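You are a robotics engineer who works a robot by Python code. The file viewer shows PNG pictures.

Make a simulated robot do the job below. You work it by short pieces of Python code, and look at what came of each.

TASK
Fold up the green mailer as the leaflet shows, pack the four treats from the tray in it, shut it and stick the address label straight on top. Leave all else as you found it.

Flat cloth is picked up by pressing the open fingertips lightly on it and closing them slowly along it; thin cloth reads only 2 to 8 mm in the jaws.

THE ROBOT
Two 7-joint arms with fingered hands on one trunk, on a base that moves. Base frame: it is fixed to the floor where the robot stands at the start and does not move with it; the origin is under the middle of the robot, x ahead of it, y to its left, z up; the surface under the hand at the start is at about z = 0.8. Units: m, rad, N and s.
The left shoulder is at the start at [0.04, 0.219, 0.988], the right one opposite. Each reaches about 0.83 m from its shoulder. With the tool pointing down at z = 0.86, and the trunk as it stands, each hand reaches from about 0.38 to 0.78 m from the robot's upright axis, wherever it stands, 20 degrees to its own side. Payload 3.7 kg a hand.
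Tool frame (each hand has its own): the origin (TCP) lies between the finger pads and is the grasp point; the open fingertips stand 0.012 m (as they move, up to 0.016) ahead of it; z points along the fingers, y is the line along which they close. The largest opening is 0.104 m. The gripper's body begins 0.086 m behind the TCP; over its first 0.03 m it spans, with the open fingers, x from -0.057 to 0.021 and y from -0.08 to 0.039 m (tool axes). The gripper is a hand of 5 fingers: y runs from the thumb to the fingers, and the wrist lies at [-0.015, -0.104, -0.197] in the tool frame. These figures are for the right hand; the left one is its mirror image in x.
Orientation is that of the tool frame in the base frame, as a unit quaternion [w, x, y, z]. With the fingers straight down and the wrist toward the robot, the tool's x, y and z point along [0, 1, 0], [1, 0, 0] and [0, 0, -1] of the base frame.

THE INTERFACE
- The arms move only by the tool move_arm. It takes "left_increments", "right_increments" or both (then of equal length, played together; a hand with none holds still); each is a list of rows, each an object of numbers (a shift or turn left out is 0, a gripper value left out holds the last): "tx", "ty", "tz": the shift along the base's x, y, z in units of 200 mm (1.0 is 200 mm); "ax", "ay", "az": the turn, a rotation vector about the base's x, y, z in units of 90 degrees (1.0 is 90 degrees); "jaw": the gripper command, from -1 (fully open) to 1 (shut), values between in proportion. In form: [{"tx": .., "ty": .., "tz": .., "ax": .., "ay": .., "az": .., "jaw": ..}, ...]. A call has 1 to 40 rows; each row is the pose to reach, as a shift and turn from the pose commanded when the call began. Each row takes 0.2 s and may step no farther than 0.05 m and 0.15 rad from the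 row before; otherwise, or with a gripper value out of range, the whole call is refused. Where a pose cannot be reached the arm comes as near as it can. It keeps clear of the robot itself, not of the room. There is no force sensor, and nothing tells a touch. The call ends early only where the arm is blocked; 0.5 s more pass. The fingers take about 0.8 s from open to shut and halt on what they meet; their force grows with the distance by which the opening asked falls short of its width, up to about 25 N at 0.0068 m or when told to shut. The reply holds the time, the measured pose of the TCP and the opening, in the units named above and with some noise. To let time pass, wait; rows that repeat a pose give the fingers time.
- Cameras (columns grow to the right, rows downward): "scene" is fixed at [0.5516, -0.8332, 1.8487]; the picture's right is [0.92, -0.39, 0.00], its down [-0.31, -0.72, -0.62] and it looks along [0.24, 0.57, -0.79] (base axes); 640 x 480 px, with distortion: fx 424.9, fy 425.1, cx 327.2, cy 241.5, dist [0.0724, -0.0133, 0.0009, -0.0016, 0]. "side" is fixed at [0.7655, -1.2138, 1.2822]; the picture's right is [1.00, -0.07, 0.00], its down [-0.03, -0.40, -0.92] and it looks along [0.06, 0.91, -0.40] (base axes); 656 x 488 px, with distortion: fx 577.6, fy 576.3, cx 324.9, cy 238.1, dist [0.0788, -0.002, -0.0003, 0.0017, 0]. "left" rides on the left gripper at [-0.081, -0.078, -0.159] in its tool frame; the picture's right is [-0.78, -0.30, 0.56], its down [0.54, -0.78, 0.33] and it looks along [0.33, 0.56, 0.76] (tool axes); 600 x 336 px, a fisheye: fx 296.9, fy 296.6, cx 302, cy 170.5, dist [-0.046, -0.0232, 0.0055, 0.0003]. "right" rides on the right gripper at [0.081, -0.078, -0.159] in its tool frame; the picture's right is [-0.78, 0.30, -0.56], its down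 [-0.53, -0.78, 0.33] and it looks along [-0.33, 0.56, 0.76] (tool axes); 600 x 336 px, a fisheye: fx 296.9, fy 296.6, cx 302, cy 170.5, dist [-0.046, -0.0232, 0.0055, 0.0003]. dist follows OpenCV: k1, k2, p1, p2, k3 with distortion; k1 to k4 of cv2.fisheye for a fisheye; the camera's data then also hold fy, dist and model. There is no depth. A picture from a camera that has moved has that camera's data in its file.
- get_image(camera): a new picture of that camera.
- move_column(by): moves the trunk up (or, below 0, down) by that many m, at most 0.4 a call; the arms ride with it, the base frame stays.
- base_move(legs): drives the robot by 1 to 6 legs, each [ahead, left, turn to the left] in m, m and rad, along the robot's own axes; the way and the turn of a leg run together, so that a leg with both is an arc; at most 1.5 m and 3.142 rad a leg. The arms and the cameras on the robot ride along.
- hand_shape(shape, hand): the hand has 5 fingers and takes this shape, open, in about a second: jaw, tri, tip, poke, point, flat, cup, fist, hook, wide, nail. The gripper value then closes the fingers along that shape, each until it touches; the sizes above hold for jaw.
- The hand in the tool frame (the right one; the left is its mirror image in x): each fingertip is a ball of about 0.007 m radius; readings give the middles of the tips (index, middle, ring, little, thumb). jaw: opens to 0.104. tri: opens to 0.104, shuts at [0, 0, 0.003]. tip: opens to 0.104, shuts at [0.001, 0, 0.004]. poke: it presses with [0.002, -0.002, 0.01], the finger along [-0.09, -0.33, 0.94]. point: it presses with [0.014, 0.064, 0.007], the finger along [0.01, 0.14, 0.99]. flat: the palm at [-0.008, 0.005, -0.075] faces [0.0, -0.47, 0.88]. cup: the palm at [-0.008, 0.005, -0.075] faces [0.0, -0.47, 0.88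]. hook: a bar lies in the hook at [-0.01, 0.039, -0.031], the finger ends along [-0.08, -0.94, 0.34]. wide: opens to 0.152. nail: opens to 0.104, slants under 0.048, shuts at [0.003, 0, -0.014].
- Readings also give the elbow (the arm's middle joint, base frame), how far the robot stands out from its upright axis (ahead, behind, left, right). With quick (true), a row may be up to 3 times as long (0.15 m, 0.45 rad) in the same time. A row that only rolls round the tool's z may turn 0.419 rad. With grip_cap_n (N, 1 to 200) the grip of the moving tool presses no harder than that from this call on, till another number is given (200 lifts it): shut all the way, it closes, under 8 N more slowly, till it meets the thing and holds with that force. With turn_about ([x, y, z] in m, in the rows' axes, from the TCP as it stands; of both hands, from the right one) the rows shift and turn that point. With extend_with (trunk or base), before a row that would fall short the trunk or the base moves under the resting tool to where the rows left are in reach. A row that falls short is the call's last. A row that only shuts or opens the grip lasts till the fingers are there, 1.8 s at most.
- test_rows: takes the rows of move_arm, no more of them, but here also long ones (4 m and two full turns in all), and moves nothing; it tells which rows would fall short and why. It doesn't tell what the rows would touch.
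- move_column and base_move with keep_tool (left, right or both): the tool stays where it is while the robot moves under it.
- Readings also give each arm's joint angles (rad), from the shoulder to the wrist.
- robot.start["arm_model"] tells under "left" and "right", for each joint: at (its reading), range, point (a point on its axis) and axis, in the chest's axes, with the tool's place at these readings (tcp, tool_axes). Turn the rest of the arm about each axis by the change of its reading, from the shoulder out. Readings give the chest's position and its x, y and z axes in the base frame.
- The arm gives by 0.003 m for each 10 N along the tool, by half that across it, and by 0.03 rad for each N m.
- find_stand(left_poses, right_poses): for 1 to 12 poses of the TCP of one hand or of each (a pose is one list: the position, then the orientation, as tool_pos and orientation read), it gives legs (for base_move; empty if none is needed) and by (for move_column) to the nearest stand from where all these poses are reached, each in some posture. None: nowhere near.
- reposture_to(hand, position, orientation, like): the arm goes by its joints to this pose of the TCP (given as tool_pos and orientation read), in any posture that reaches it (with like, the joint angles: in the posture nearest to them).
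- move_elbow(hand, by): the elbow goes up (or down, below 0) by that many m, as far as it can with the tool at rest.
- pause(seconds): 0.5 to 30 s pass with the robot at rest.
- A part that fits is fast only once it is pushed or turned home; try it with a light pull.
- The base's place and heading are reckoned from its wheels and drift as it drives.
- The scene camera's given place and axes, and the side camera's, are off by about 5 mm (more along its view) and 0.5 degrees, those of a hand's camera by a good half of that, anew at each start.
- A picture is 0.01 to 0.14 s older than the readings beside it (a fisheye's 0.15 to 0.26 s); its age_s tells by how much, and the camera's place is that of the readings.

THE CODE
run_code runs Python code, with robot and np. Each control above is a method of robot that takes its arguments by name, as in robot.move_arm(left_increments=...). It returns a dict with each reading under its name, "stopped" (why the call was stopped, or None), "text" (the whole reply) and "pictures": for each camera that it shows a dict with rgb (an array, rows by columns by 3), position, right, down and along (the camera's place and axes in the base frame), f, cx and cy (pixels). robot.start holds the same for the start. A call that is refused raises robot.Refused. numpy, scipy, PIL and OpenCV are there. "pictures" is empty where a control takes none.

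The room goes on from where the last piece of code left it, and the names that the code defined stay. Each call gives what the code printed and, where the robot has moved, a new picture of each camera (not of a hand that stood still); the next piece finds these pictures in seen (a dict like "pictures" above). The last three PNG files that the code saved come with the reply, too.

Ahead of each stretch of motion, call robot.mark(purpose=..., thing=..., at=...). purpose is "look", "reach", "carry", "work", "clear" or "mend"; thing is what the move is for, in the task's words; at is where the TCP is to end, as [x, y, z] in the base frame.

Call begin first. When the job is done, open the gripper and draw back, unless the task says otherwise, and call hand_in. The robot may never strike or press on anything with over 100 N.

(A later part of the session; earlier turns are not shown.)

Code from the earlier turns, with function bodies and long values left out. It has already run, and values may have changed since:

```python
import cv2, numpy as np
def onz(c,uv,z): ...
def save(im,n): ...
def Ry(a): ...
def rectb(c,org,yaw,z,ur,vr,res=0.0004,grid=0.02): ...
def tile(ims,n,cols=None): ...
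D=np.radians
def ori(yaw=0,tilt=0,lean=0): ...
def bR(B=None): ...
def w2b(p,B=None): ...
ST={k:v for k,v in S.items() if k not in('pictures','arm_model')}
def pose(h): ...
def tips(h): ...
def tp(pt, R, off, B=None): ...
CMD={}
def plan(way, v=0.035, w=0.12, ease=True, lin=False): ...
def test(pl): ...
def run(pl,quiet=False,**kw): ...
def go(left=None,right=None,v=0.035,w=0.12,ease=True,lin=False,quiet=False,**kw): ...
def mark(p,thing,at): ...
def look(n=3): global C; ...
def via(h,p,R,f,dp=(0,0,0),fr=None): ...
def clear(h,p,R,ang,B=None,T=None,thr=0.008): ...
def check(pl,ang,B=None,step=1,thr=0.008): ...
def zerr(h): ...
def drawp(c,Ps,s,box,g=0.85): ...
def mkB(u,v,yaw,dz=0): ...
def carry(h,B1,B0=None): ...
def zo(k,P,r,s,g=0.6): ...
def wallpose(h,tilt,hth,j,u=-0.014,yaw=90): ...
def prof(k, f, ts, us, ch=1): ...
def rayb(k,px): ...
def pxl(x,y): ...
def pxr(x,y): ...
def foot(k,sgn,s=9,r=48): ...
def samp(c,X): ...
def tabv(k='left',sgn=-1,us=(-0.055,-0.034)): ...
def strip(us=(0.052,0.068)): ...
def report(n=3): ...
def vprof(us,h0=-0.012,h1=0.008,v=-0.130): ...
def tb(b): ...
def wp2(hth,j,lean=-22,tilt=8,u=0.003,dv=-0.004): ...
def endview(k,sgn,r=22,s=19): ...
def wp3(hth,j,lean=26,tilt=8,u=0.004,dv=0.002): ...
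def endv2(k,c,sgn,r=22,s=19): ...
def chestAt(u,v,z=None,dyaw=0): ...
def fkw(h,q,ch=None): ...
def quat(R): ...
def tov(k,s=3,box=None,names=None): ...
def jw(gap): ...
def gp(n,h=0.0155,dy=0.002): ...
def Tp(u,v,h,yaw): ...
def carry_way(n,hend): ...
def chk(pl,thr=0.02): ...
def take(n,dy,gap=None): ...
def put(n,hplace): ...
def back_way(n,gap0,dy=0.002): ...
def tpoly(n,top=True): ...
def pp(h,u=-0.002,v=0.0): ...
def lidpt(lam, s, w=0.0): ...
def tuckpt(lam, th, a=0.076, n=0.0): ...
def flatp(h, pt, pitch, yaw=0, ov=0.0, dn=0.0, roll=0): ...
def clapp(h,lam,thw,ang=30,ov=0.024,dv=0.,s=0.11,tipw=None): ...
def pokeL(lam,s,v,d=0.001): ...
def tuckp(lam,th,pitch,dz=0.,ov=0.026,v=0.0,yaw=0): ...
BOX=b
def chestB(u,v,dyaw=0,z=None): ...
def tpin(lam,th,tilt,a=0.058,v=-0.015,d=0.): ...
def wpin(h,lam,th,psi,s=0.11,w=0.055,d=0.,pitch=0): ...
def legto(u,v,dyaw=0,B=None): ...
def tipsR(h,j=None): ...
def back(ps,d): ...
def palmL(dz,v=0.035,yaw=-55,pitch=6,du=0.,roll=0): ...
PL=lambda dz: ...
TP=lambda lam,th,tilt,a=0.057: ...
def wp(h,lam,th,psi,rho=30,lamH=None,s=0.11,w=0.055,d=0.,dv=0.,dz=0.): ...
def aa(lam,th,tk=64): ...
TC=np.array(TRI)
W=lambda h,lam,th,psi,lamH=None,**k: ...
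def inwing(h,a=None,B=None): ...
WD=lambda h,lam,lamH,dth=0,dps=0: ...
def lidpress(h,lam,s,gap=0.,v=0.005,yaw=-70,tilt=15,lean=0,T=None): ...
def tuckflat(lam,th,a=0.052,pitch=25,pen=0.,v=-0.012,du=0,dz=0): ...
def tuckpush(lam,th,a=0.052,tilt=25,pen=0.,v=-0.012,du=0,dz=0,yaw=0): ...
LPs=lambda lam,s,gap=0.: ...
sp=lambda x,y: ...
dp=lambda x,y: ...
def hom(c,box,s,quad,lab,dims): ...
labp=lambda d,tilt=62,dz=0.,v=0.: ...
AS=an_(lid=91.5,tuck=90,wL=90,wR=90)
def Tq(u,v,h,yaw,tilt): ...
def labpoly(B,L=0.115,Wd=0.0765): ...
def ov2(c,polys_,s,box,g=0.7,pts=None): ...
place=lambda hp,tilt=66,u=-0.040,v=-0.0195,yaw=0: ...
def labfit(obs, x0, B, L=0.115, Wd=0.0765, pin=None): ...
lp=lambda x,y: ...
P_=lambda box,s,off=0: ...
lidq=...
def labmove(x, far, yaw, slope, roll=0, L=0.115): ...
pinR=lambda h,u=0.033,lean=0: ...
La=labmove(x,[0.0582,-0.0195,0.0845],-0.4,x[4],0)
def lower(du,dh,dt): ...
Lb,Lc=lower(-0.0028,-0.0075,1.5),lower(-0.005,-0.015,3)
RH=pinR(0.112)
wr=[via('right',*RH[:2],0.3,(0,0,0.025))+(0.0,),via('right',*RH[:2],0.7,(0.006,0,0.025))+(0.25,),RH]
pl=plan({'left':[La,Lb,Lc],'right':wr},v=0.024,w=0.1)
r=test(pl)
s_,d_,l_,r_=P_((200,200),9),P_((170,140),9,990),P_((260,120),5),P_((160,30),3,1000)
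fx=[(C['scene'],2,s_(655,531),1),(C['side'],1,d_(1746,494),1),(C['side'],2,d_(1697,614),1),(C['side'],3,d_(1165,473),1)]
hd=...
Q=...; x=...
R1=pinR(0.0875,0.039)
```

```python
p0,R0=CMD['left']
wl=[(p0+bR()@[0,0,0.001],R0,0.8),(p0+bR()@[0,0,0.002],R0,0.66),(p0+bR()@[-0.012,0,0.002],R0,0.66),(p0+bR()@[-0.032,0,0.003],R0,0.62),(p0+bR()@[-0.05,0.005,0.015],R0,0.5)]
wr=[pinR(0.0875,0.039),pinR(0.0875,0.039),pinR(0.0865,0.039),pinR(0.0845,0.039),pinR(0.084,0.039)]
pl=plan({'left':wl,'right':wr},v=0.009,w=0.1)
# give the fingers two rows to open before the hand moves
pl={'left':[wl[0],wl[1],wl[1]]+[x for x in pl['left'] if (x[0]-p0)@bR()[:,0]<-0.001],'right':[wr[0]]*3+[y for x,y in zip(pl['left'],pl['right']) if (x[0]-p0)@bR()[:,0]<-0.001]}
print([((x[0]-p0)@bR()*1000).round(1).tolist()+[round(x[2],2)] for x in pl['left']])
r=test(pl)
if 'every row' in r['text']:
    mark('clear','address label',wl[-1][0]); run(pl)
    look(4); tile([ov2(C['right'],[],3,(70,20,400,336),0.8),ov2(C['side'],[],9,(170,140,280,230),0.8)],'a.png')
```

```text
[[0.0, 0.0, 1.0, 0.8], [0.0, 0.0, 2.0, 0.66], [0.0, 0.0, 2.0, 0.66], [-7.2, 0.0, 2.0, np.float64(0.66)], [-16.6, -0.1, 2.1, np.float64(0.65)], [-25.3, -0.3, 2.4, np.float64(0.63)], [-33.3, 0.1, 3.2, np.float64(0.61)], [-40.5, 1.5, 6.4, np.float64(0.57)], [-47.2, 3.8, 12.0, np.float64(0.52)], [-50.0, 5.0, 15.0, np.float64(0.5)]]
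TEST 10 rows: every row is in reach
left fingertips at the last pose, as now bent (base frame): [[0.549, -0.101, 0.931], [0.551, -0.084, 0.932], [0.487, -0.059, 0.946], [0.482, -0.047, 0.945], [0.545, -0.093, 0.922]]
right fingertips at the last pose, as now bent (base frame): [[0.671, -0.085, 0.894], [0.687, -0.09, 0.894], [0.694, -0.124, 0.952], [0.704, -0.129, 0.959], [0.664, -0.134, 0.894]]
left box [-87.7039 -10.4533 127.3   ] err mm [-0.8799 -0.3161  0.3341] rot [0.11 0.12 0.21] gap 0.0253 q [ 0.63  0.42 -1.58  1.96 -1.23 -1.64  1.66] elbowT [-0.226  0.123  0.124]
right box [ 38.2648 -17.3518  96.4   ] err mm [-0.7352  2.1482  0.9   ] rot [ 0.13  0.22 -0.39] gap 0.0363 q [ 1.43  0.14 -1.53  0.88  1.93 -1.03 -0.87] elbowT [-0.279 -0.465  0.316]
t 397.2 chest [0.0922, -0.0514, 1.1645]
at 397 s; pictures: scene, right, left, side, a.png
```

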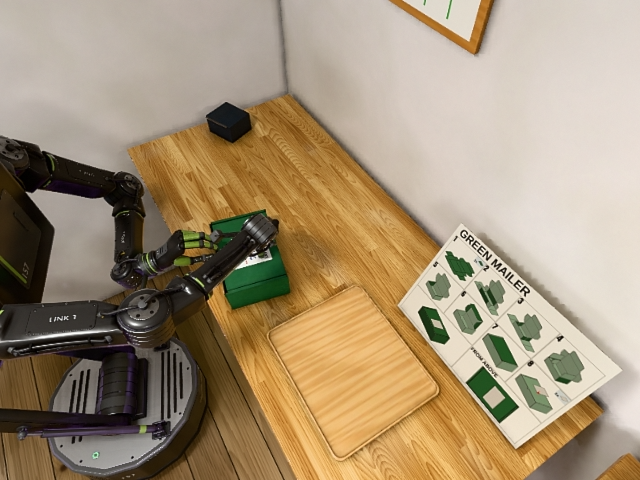

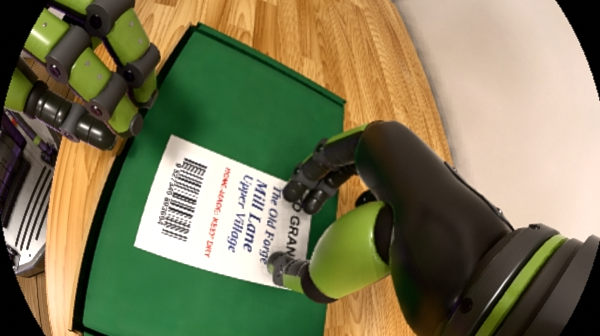

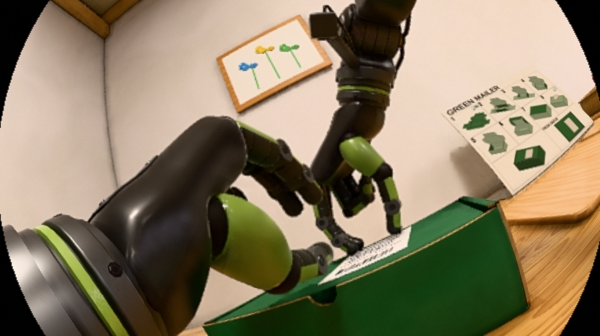

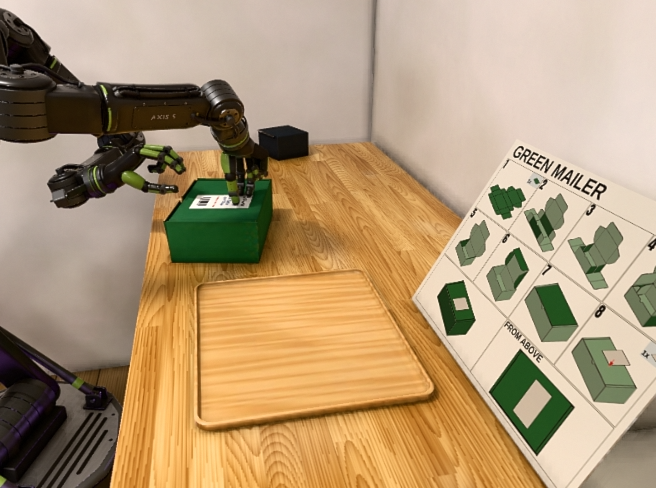

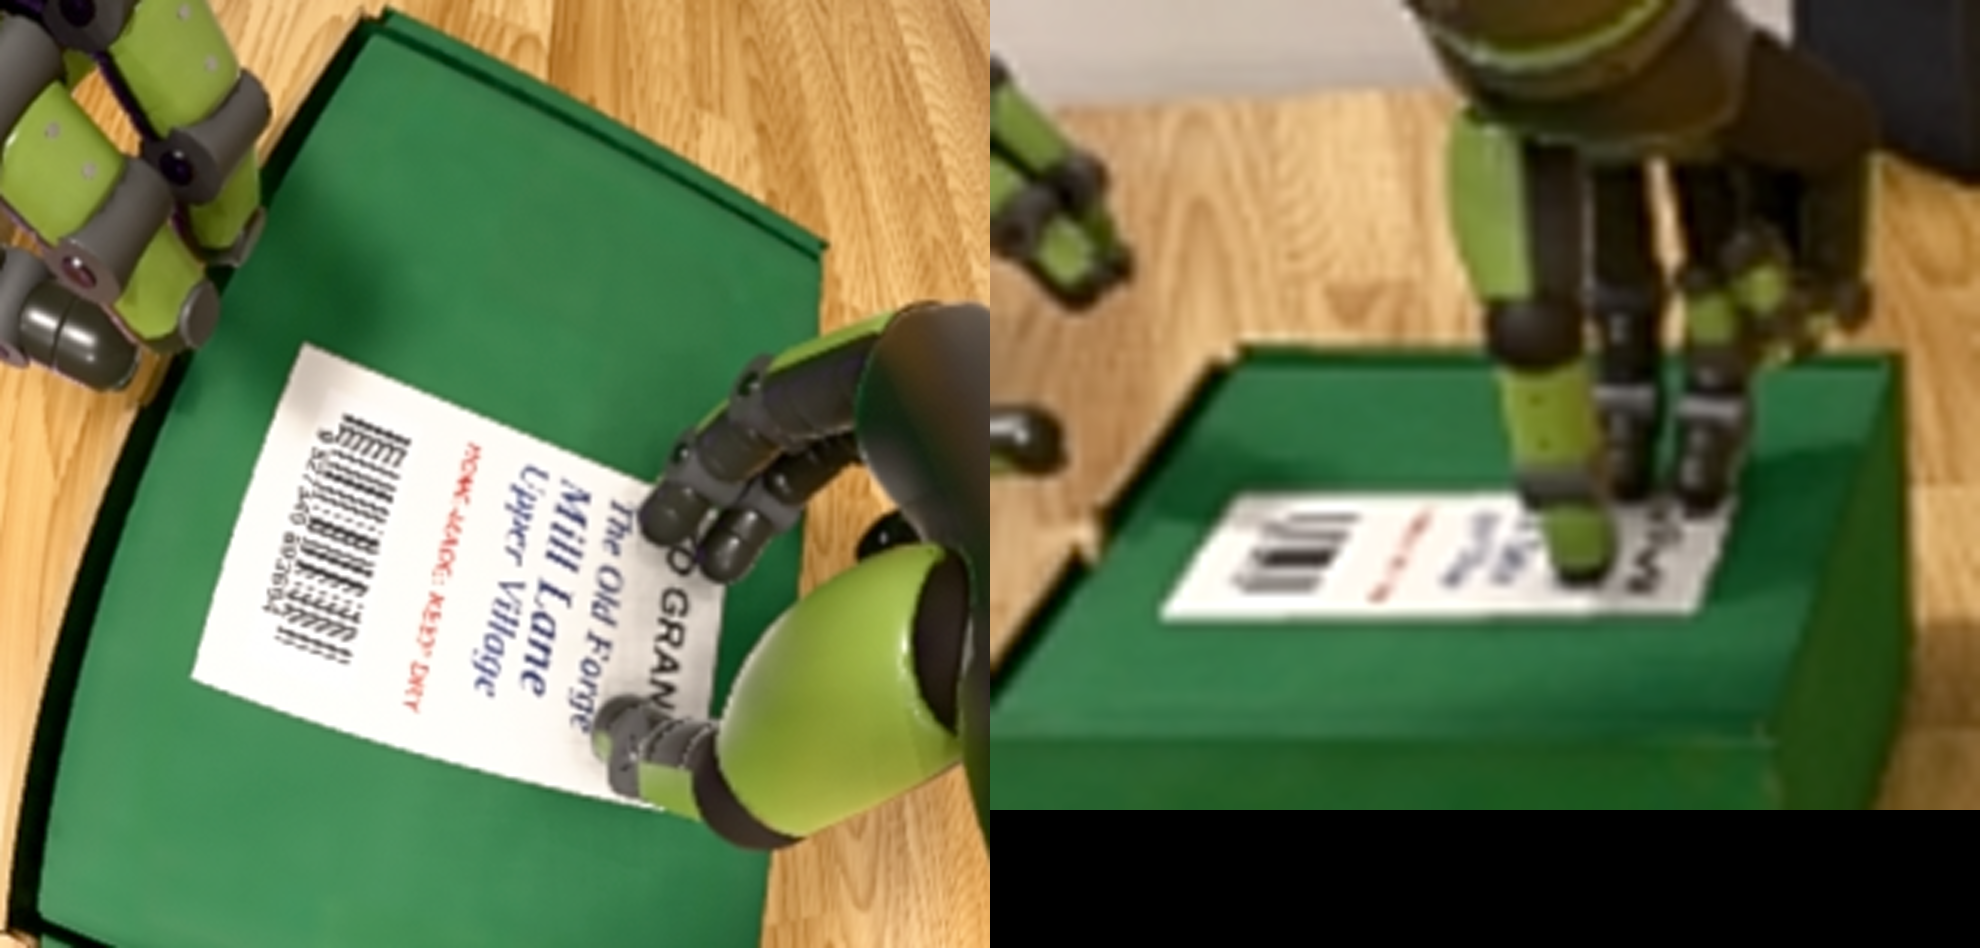

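```python
r_,d_=P_((70,20),3),P_((170,140),9,990)
def top(c,px): # on the lid's slightly sloping top
    h=0.083
    for i in range(3):
        q=w2b(onz(c,px,0.8015+h)); h=0.0822+0.02*q[0]
    return q[:2]*1000
R_={n:top(C['right'],r_(*p)) for n,p in dict(NL=(304,341),NR=(190,676),Le=(645,484),Re=(660,811),lidFL=(372,38),lidFR=(40,912),lidRL=(819,257)).items()}
print({k:v.round(1).tolist() for k,v in R_.items()})
ang=lambda a,b:np.degrees(np.arctan2(b[1]-a[1],b[0]-a[0]))
print('label long edges',ang(R_['NL'],R_['Le']),ang(R_['NR'],R_['Re']),'near edge',ang(R_['NR'],R_['NL'])-90,'| lid left edge',ang(R_['lidFL'],R_['lidRL']),'front',ang(R_['lidFR'],R_['lidFL'])-90)
save(rectb(C['right'],np.array([BOX['x'],BOX['y']]),BOX['yaw'],0.8015+0.082,(-0.11,0.11),(-0.15,0.15),res=0.00025,grid=0),'a.png')
```

```text
{'NL': [-55.9, 19.3], 'NR': [-56.7, -57.4], 'Le': [32.0, 17.6], 'Re': [48.2, -58.9], 'lidFL': [-77.1, 117.2], 'lidFR': [-79.0, -115.2], 'lidRL': [80.2, 118.9]}
label long edges -1.1159125639115413 -0.8072610312791871 near edge -0.621658671116748 | lid left edge 0.6041309563084186 front -0.4747988595357384
at 397 s; pictures: a.png
```

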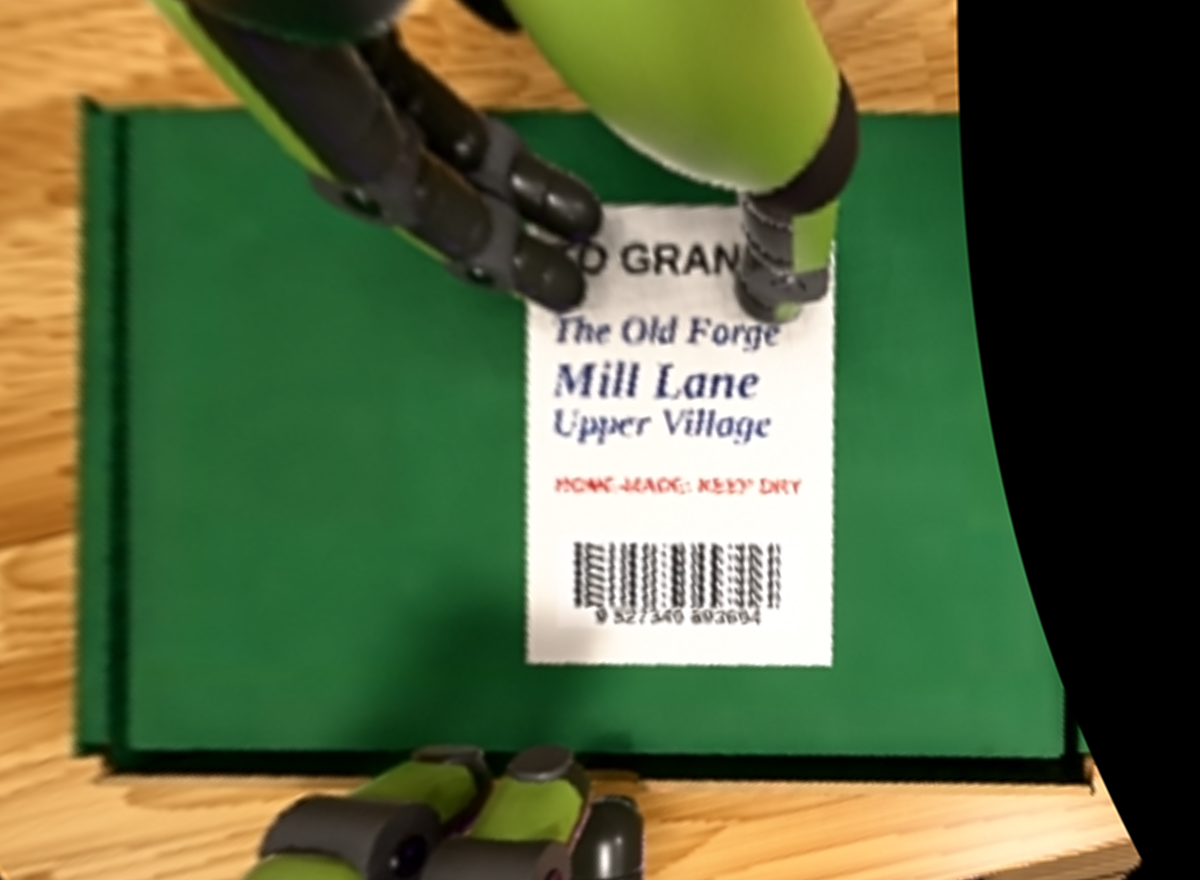

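```python
p0,R0=CMD['left']
LE=tp([-0.13,0.13,0.19],ori(-15,55),[0,0,0])
pl=plan({'left':[(p0+bR()@[-0.02,0.04,0.025],via('left',*LE,0.3)[1],0.0),LE+(-1.0,)],'right':[pinR(0.080,0.039),pinR(0.0785,0.039)]},v=0.03,w=0.1)
check(pl,AS,thr=0.012); r=test(pl)
if 'every row' in r['text']:
    mark('work','press the address label on',pinR(0.0785,0.039)[0]); run(pl); print(np.array(ST['right_fingertips'])[[0,1,4]])
```

```text
0 f0/cam 89  l:[] r:['lid-f1 -3']
1 f0/cam 95  l:[] r:['lid-f1 -5']
2 f0/cam 107  l:[] r:['lid-f1 -6']
3 f0/cam 122  l:[] r:['lid-f1 -6']
4 f0/cam 139  l:[] IK0.004 r:['lid-f1 -7']
5 f0/palm 156  l:[] IK0.040 r:['lid-f1 -7']
6 f0/palm 164  l:[] IK0.054 r:['lid-f1 -7']
TEST 7 rows: left hand would fall short: row 6, 7 (row 6: joint 4 at its end (1 is at the shoulder); short by 0.024 m and 0.052 rad; the last pose is in reach with the trunk moved by 0.05 m; with extend_with the robot looks for a place from which the rows are in reach)
left fingertips at the last pose, as now bent (base frame): [[0.524, 0.037, 1.006], [0.53, 0.054, 1.006], [0.474, 0.09, 1.019], [0.472, 0.103, 1.021], [0.504, 0.054, 0.973]]
right fingertips at the last pose, as now bent (base frame): [[0.671, -0.085, 0.888], [0.687, -0.09, 0.888], [0.694, -0.124, 0.947], [0.704, -0.129, 0.954], [0.664, -0.1
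at 397 s; pictures: scene, side
```

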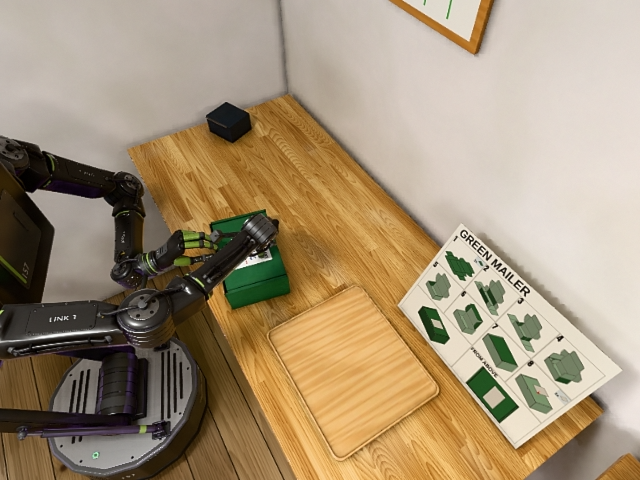

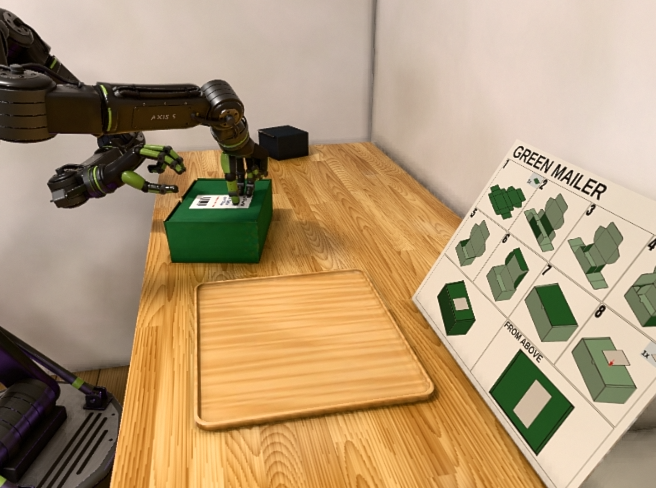

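```python
LE=tp([-0.075,0.27,0.16],ori(-12,62),[0,0,0])
pl=plan({'left':[(p0+bR()@[-0.004,0.10,0.022],via('left',*LE,0.35)[1],0.0),LE+(-1.0,)],'right':[pinR(0.080,0.039),pinR(0.0785,0.039)]},v=0.042,w=0.1)
check(pl,AS,thr=0.012); r=test(pl)
bad=[i for i,x in enumerate(pl['left']) if clear('left',x[0],x[1],AS,None,tipsR('left',x[2]),0.012)]
if 'every row' in r['text'] and not bad:
    mark('work','press the address label on',pinR(0.0785,0.039)[0]); run(pl); print(np.array(ST['right_fingertips'])[[0,1,4]])
```

```text
0 f0/palm 92  l:[] r:['lid-f1 -2']
1 f0/palm 98  l:[] r:['lid-f1 -4']
2 f0/palm 115  l:[] r:['lid-f1 -5']
3 f0/palm 140  l:[] r:['lid-f1 -6']
4 f0/palm 168  l:[] r:['lid-f1 -6']
5 f0/f0 199  l:[] r:['lid-f1 -7']
6 f0/f0 231  l:[] r:['lid-f1 -7']
7 f0/f0 246  l:[] r:['lid-f1 -7']
TEST 8 rows: every row is in reach
left fingertips at the last pose, as now bent (base frame): [[0.588, 0.174, 0.978], [0.593, 0.191, 0.978], [0.535, 0.225, 0.982], [0.532, 0.237, 0.984], [0.571, 0.188, 0.942]]
right fingertips at the last pose, as now bent (base frame): [[0.671, -0.085, 0.888], [0.687, -0.09, 0.888], [0.694, -0.124, 0.947], [0.704, -0.129, 0.954], [0.664, -0.134, 0.889]]
left box [-77.1376 268.5182 160.8   ] err mm [-2.1376 -1.4818  0.8   ] rot [0.08 0.47 0.1 ] gap 0.1036 q [ 0.68  1.52 -1.51  2.25 -1.24 -1.07  2.38] elbowT [-0.306  0.366  0.338]
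right box [ 39.4316 -16.8632  95.9   ] err mm [0.4316 2.6368 5.9   ] rot [ 0.34 -0.14 -0.39] gap 0.0346 q [ 1.42  0.14 -1.52  0.87  1.93 -1.03 -0.88] elbowT [-0.276 -0.465  0.317]
t 400.0 chest [0.0921, -0.0495, 1.1642]
[[ 0.0086  0.024   0.0045]
 [-0.0092  0.0239  0.0036]
 [ 0.0003 -0.0256  0.0036]]
at 400 s; pictures: scene, left, side
```

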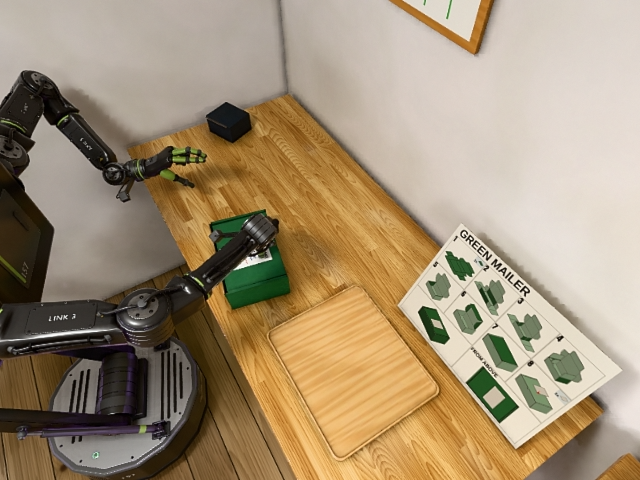

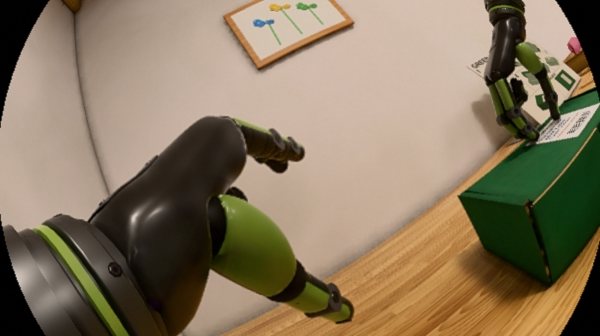

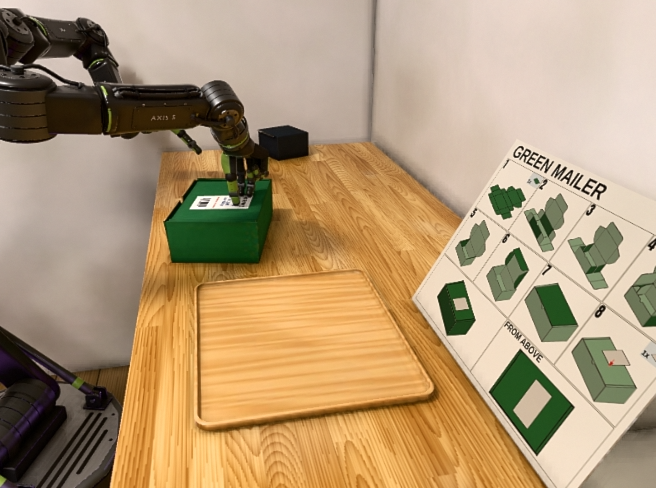

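```python
def dab(u0,u1,h): return [pinR(0.088,u0),pinR(0.095,u0-0.004),pinR(0.097,(u0+u1)/2),pinR(0.093,u1+0.002),pinR(0.085,u1),pinR(h+0.002,u1),pinR(h,u1),pinR(h,u1)]
for u0,u1,h in((0.039,0.0,0.0777),(0.0,-0.038,0.077)):
    pl={'right':dab(u0,u1,h)}; r=test(pl)
    if 'every row' not in r['text']: break
    mark('work','press the address label on',pl['right'][-1][0]); run(pl,quiet=True); print('zerr',zerr('right'),w2b(pose('right')[0]))
    if zerr('right')>0.010: break
look(4); tile([ov2(C['right'],[],3,(70,20,460,336),0.8),ov2(C['side'],[],7,(170,140,280,270),0.8)],'a.png')
```

```text
TEST 8 rows: every row is in reach
right fingertips at the last pose, as now bent (base frame): [[0.631, -0.082, 0.887], [0.648, -0.087, 0.887], [0.655, -0.121, 0.946], [0.665, -0.125, 0.953], [0.625, -0.132, 0.888]]
zerr 0.0051000000000001044 [-0.0013 -0.0182  0.0943]
TEST 8 rows: every row is in reach
right fingertips at the last pose, as now bent (base frame): [[0.593, -0.079, 0.887], [0.61, -0.085, 0.886], [0.617, -0.118, 0.945], [0.627, -0.122, 0.952], [0.588, -0.128, 0.887]]
zerr 0.005600000000000049 [-0.0388 -0.0177  0.0941]
at 404 s; pictures: scene, right, side
```

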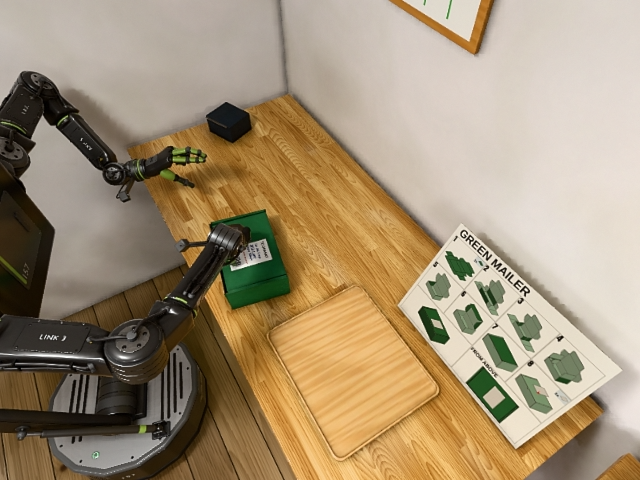

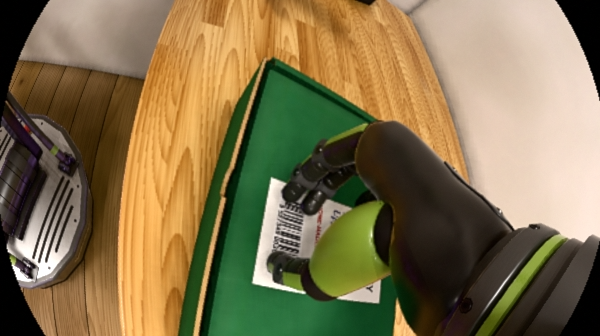

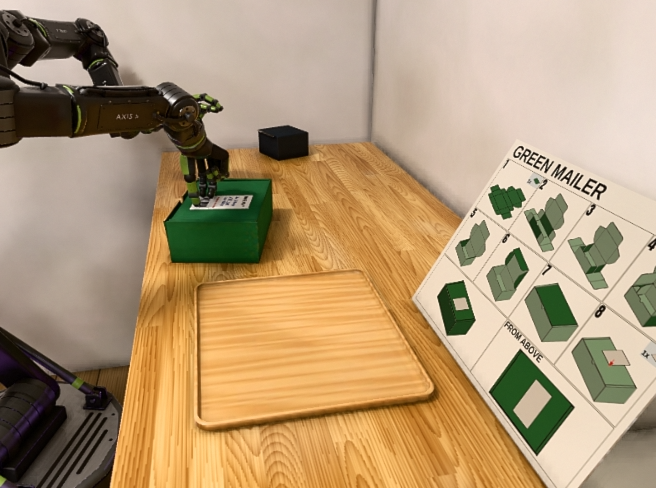

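```python
RE=tp([-0.085,-0.21,0.22],ori(60,15),[0,0,0])
pl=plan({'right':[pinR(0.105,-0.038),via('right',*RE,0.5,(0.005,0.02,0.02))+(-0.3,),RE+(-1.0,)]},v=0.038,w=0.1)
check(pl,AS,thr=0.012); r=test(pl)
if 'every row' in r['text']:
    mark('clear','green mailer',RE[0]); run(pl)
    look(6); tile([ov2(C['scene'],[],9,(200,200,300,315),0.7),ov2(C['side'],[],8,(155,160,285,275),0.7)],'a.png'); tile([ov2(C['left'],[],5,(420,60,600,310),0.55),ov2(C['right'],[],4,(170,0,420,250),0.7)],'b.png')
```

```text
0 f0/f1 224  r:[]
1 f0/f1 227  r:[]
2 f0/f1 257  r:[]
3 f0/f0 291  r:[]
4 f0/f0 320  r:[]
5 f0/f0 350  r:[]
6 f0/f0 381  r:[]
7 f0/f0 395  r:[]
TEST 8 rows: every row is in reach
right fingertips at the last pose, as now bent (base frame): [[0.54, -0.266, 1.024], [0.554, -0.277, 1.024], [0.542, -0.323, 1.073], [0.55, -0.331, 1.08], [0.52, -0.31, 1.013]]
left box [-78.3393 269.832  160.6   ] err mm [-3.3393 -0.168   0.6   ] rot [0.03 0.29 0.17] gap 0.1036 q [ 0.71  1.52 -1.55  2.24 -1.25 -1.07  2.38] elbowT [-0.306  0.367  0.337]
right box [ -87.6771 -208.7065  220.5   ] err mm [-2.6771  1.2935  0.5   ] rot [ 0.34  0.25 -0.3 ] gap 0.098 q [ 1.52  1.09 -1.44  1.86  1.99 -0.83 -0.52] elbowT [-0.496 -0.65   0.357]
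t 405.8 chest [0.0915, -0.0507, 1.165]
at 406 s; pictures: scene, right, side, b.png
```

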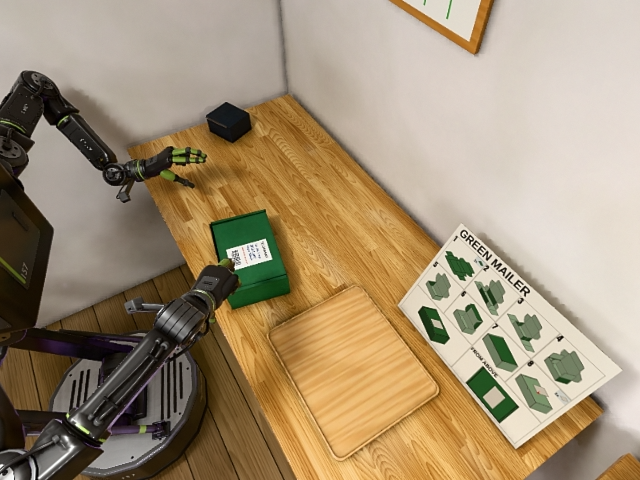

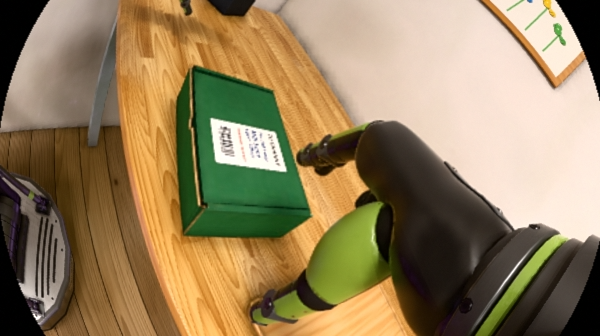

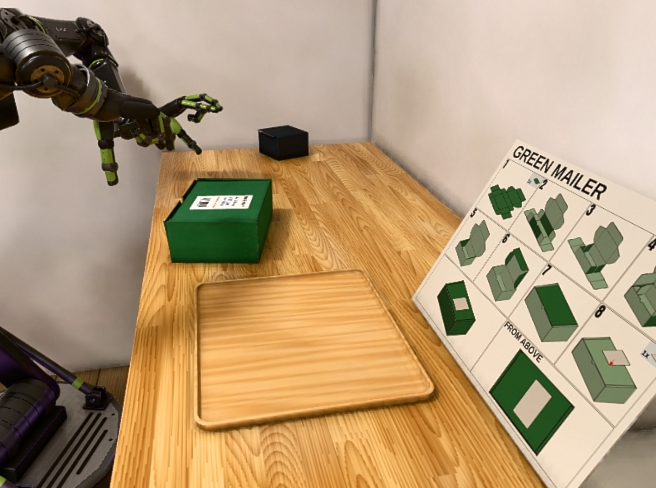

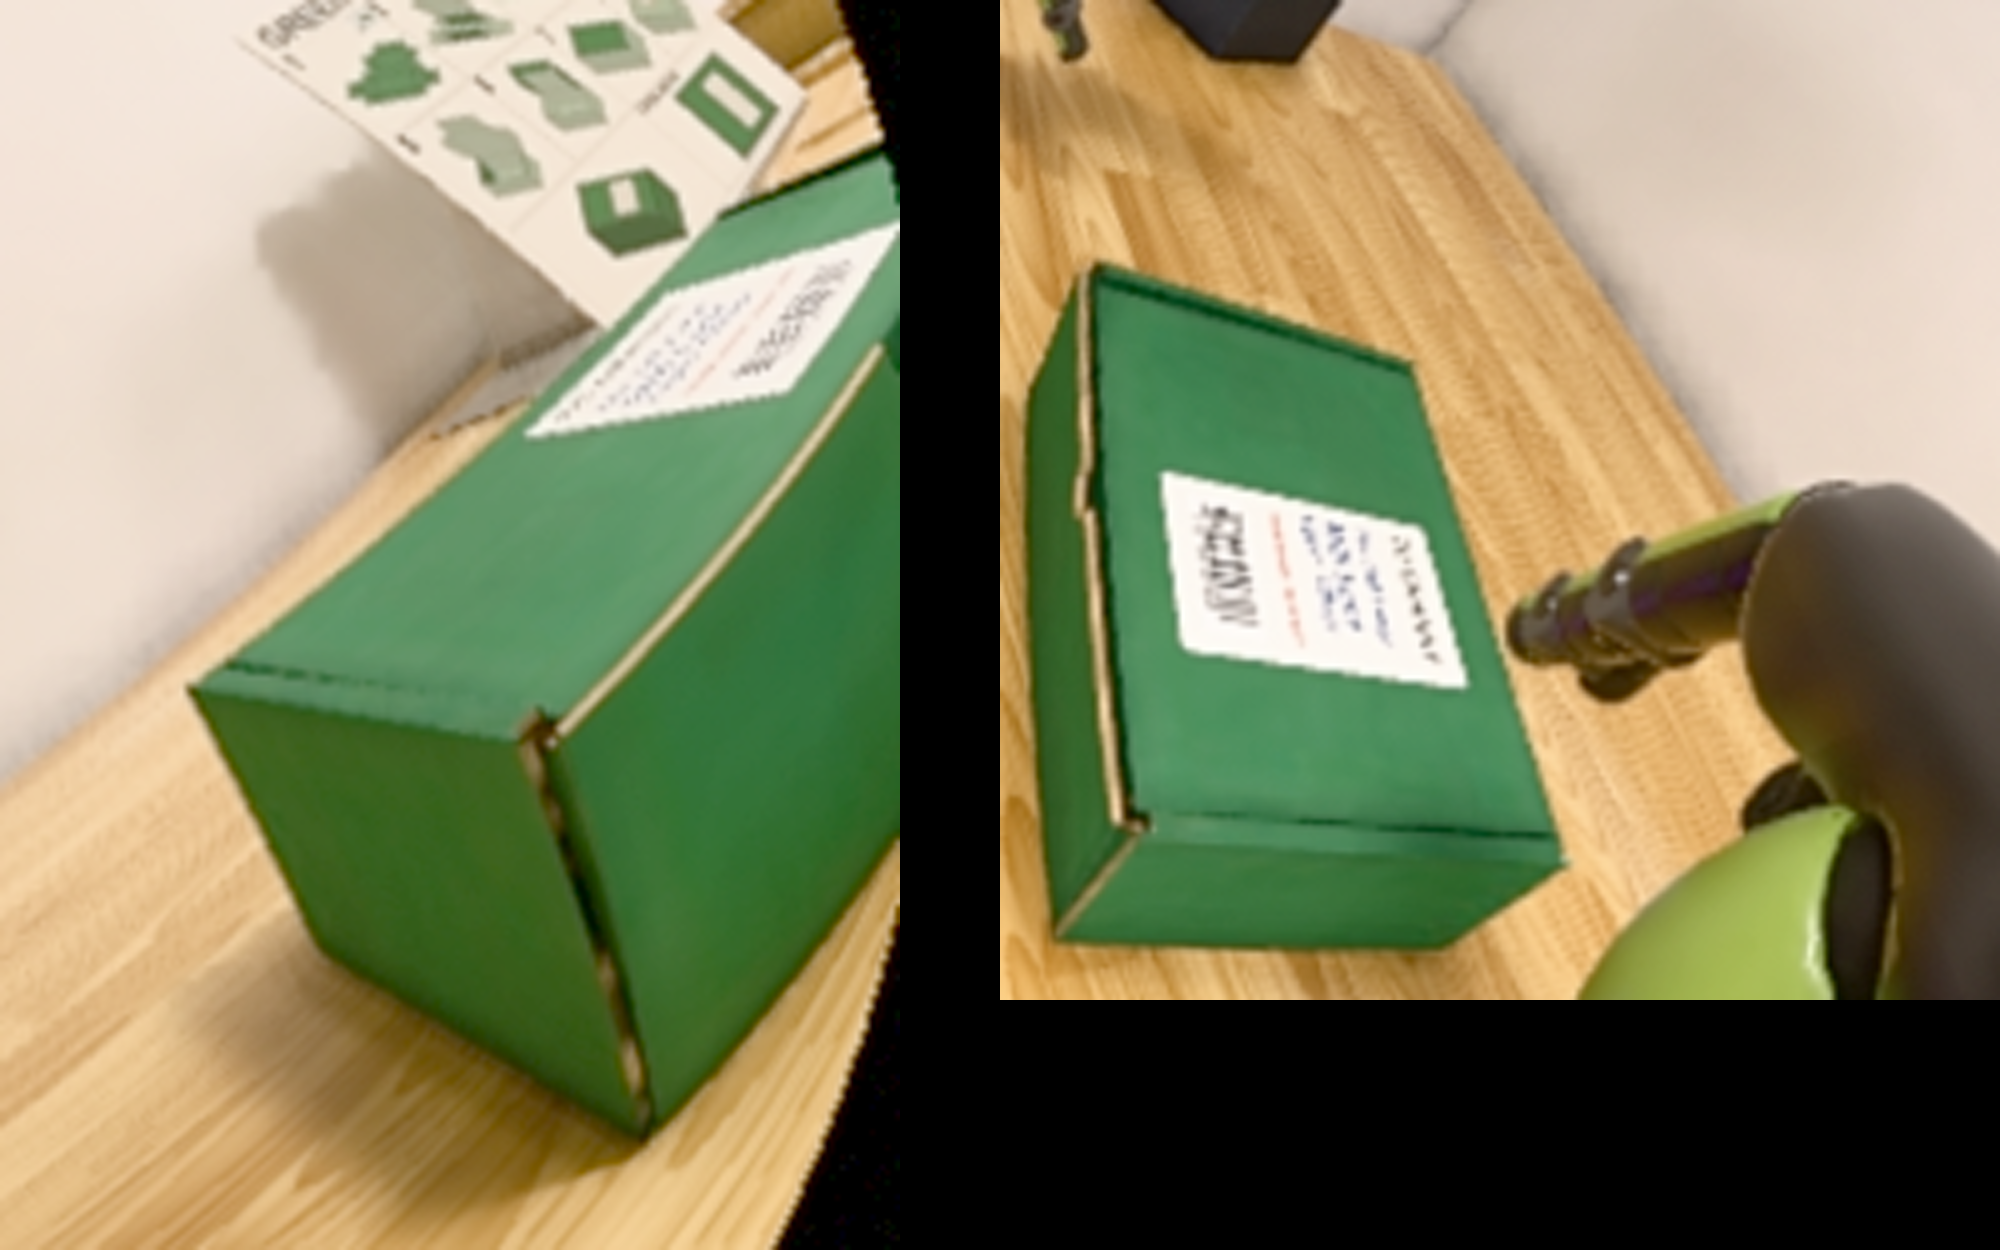

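```python
from PIL import Image
for c in ["scene","side"]:
    r = robot.get_image(camera=c)
    p = r["pictures"][c]
    im = Image.fromarray(np.asarray(p["rgb"]).astype(np.uint8))
    im = im.resize((im.width*2, im.height*2), Image.LANCZOS)
    im.save(f"final_{c}.png")
print(r["text"][:1500])
```

```text
taken
at 406 s; pictures: final_scene.png, final_side.png
```

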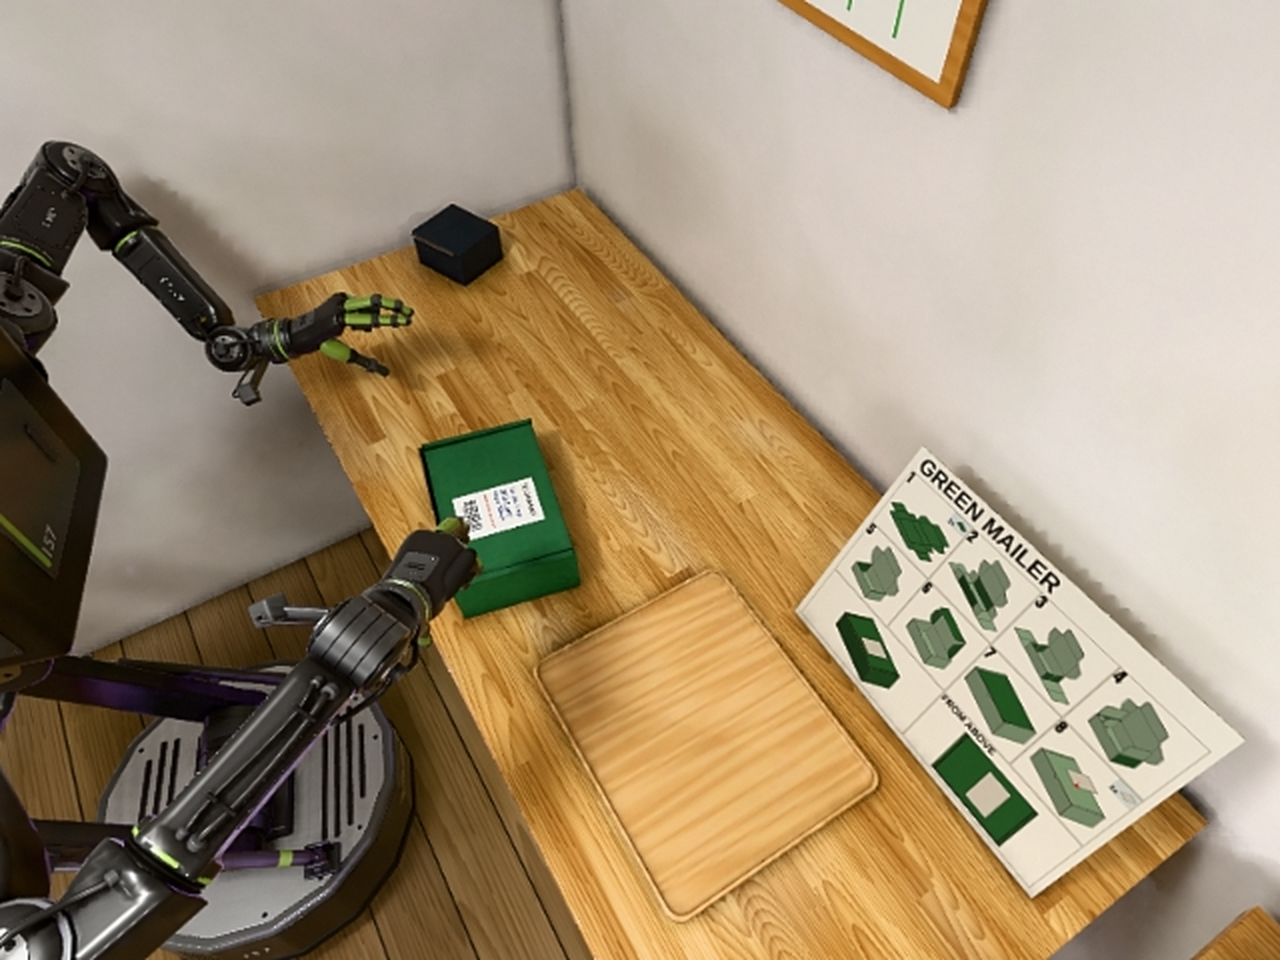

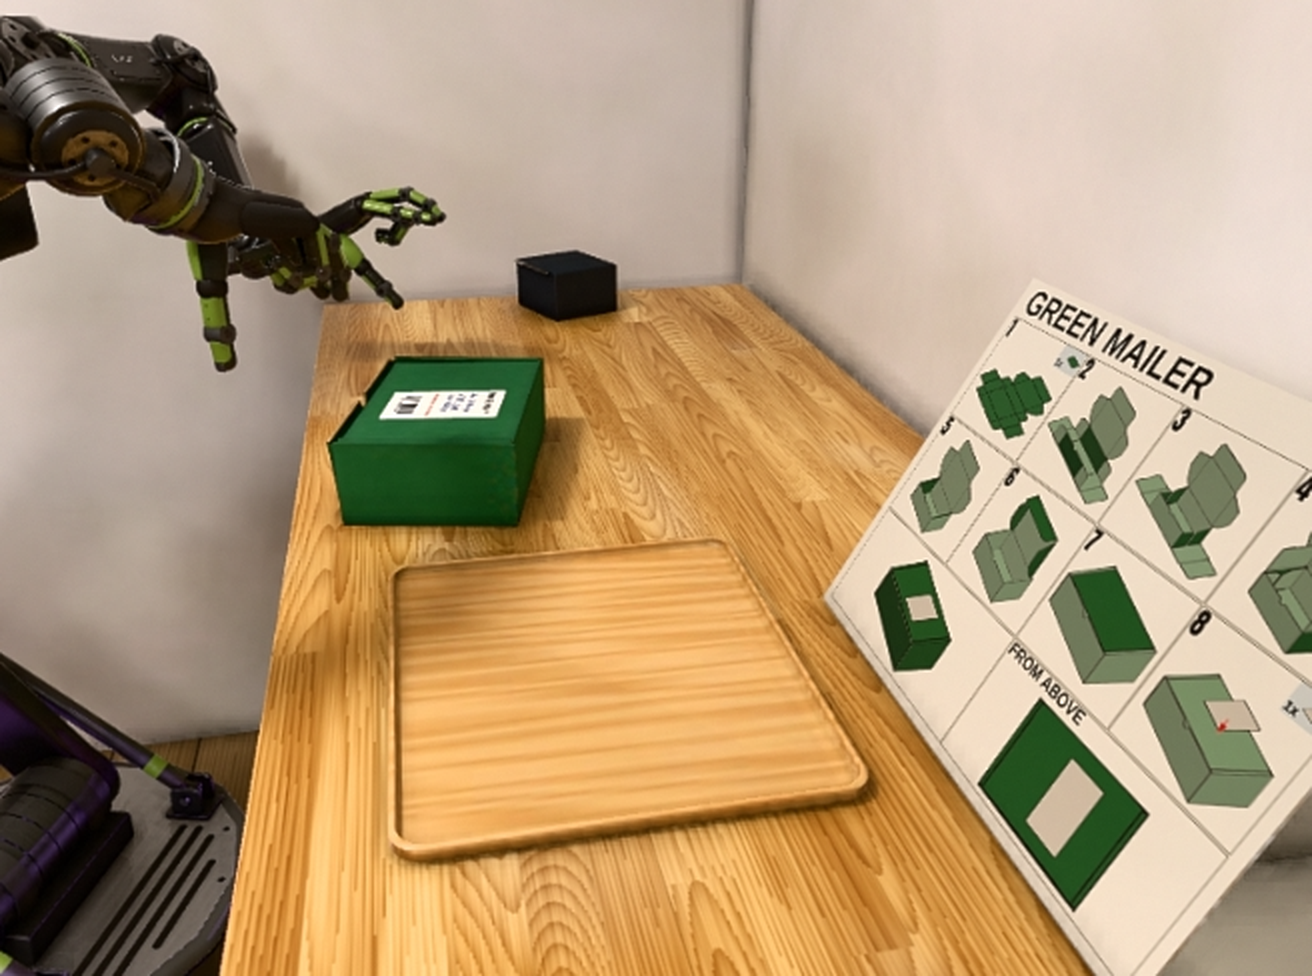

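Request:
hand_in()

```text
Handed in.
```

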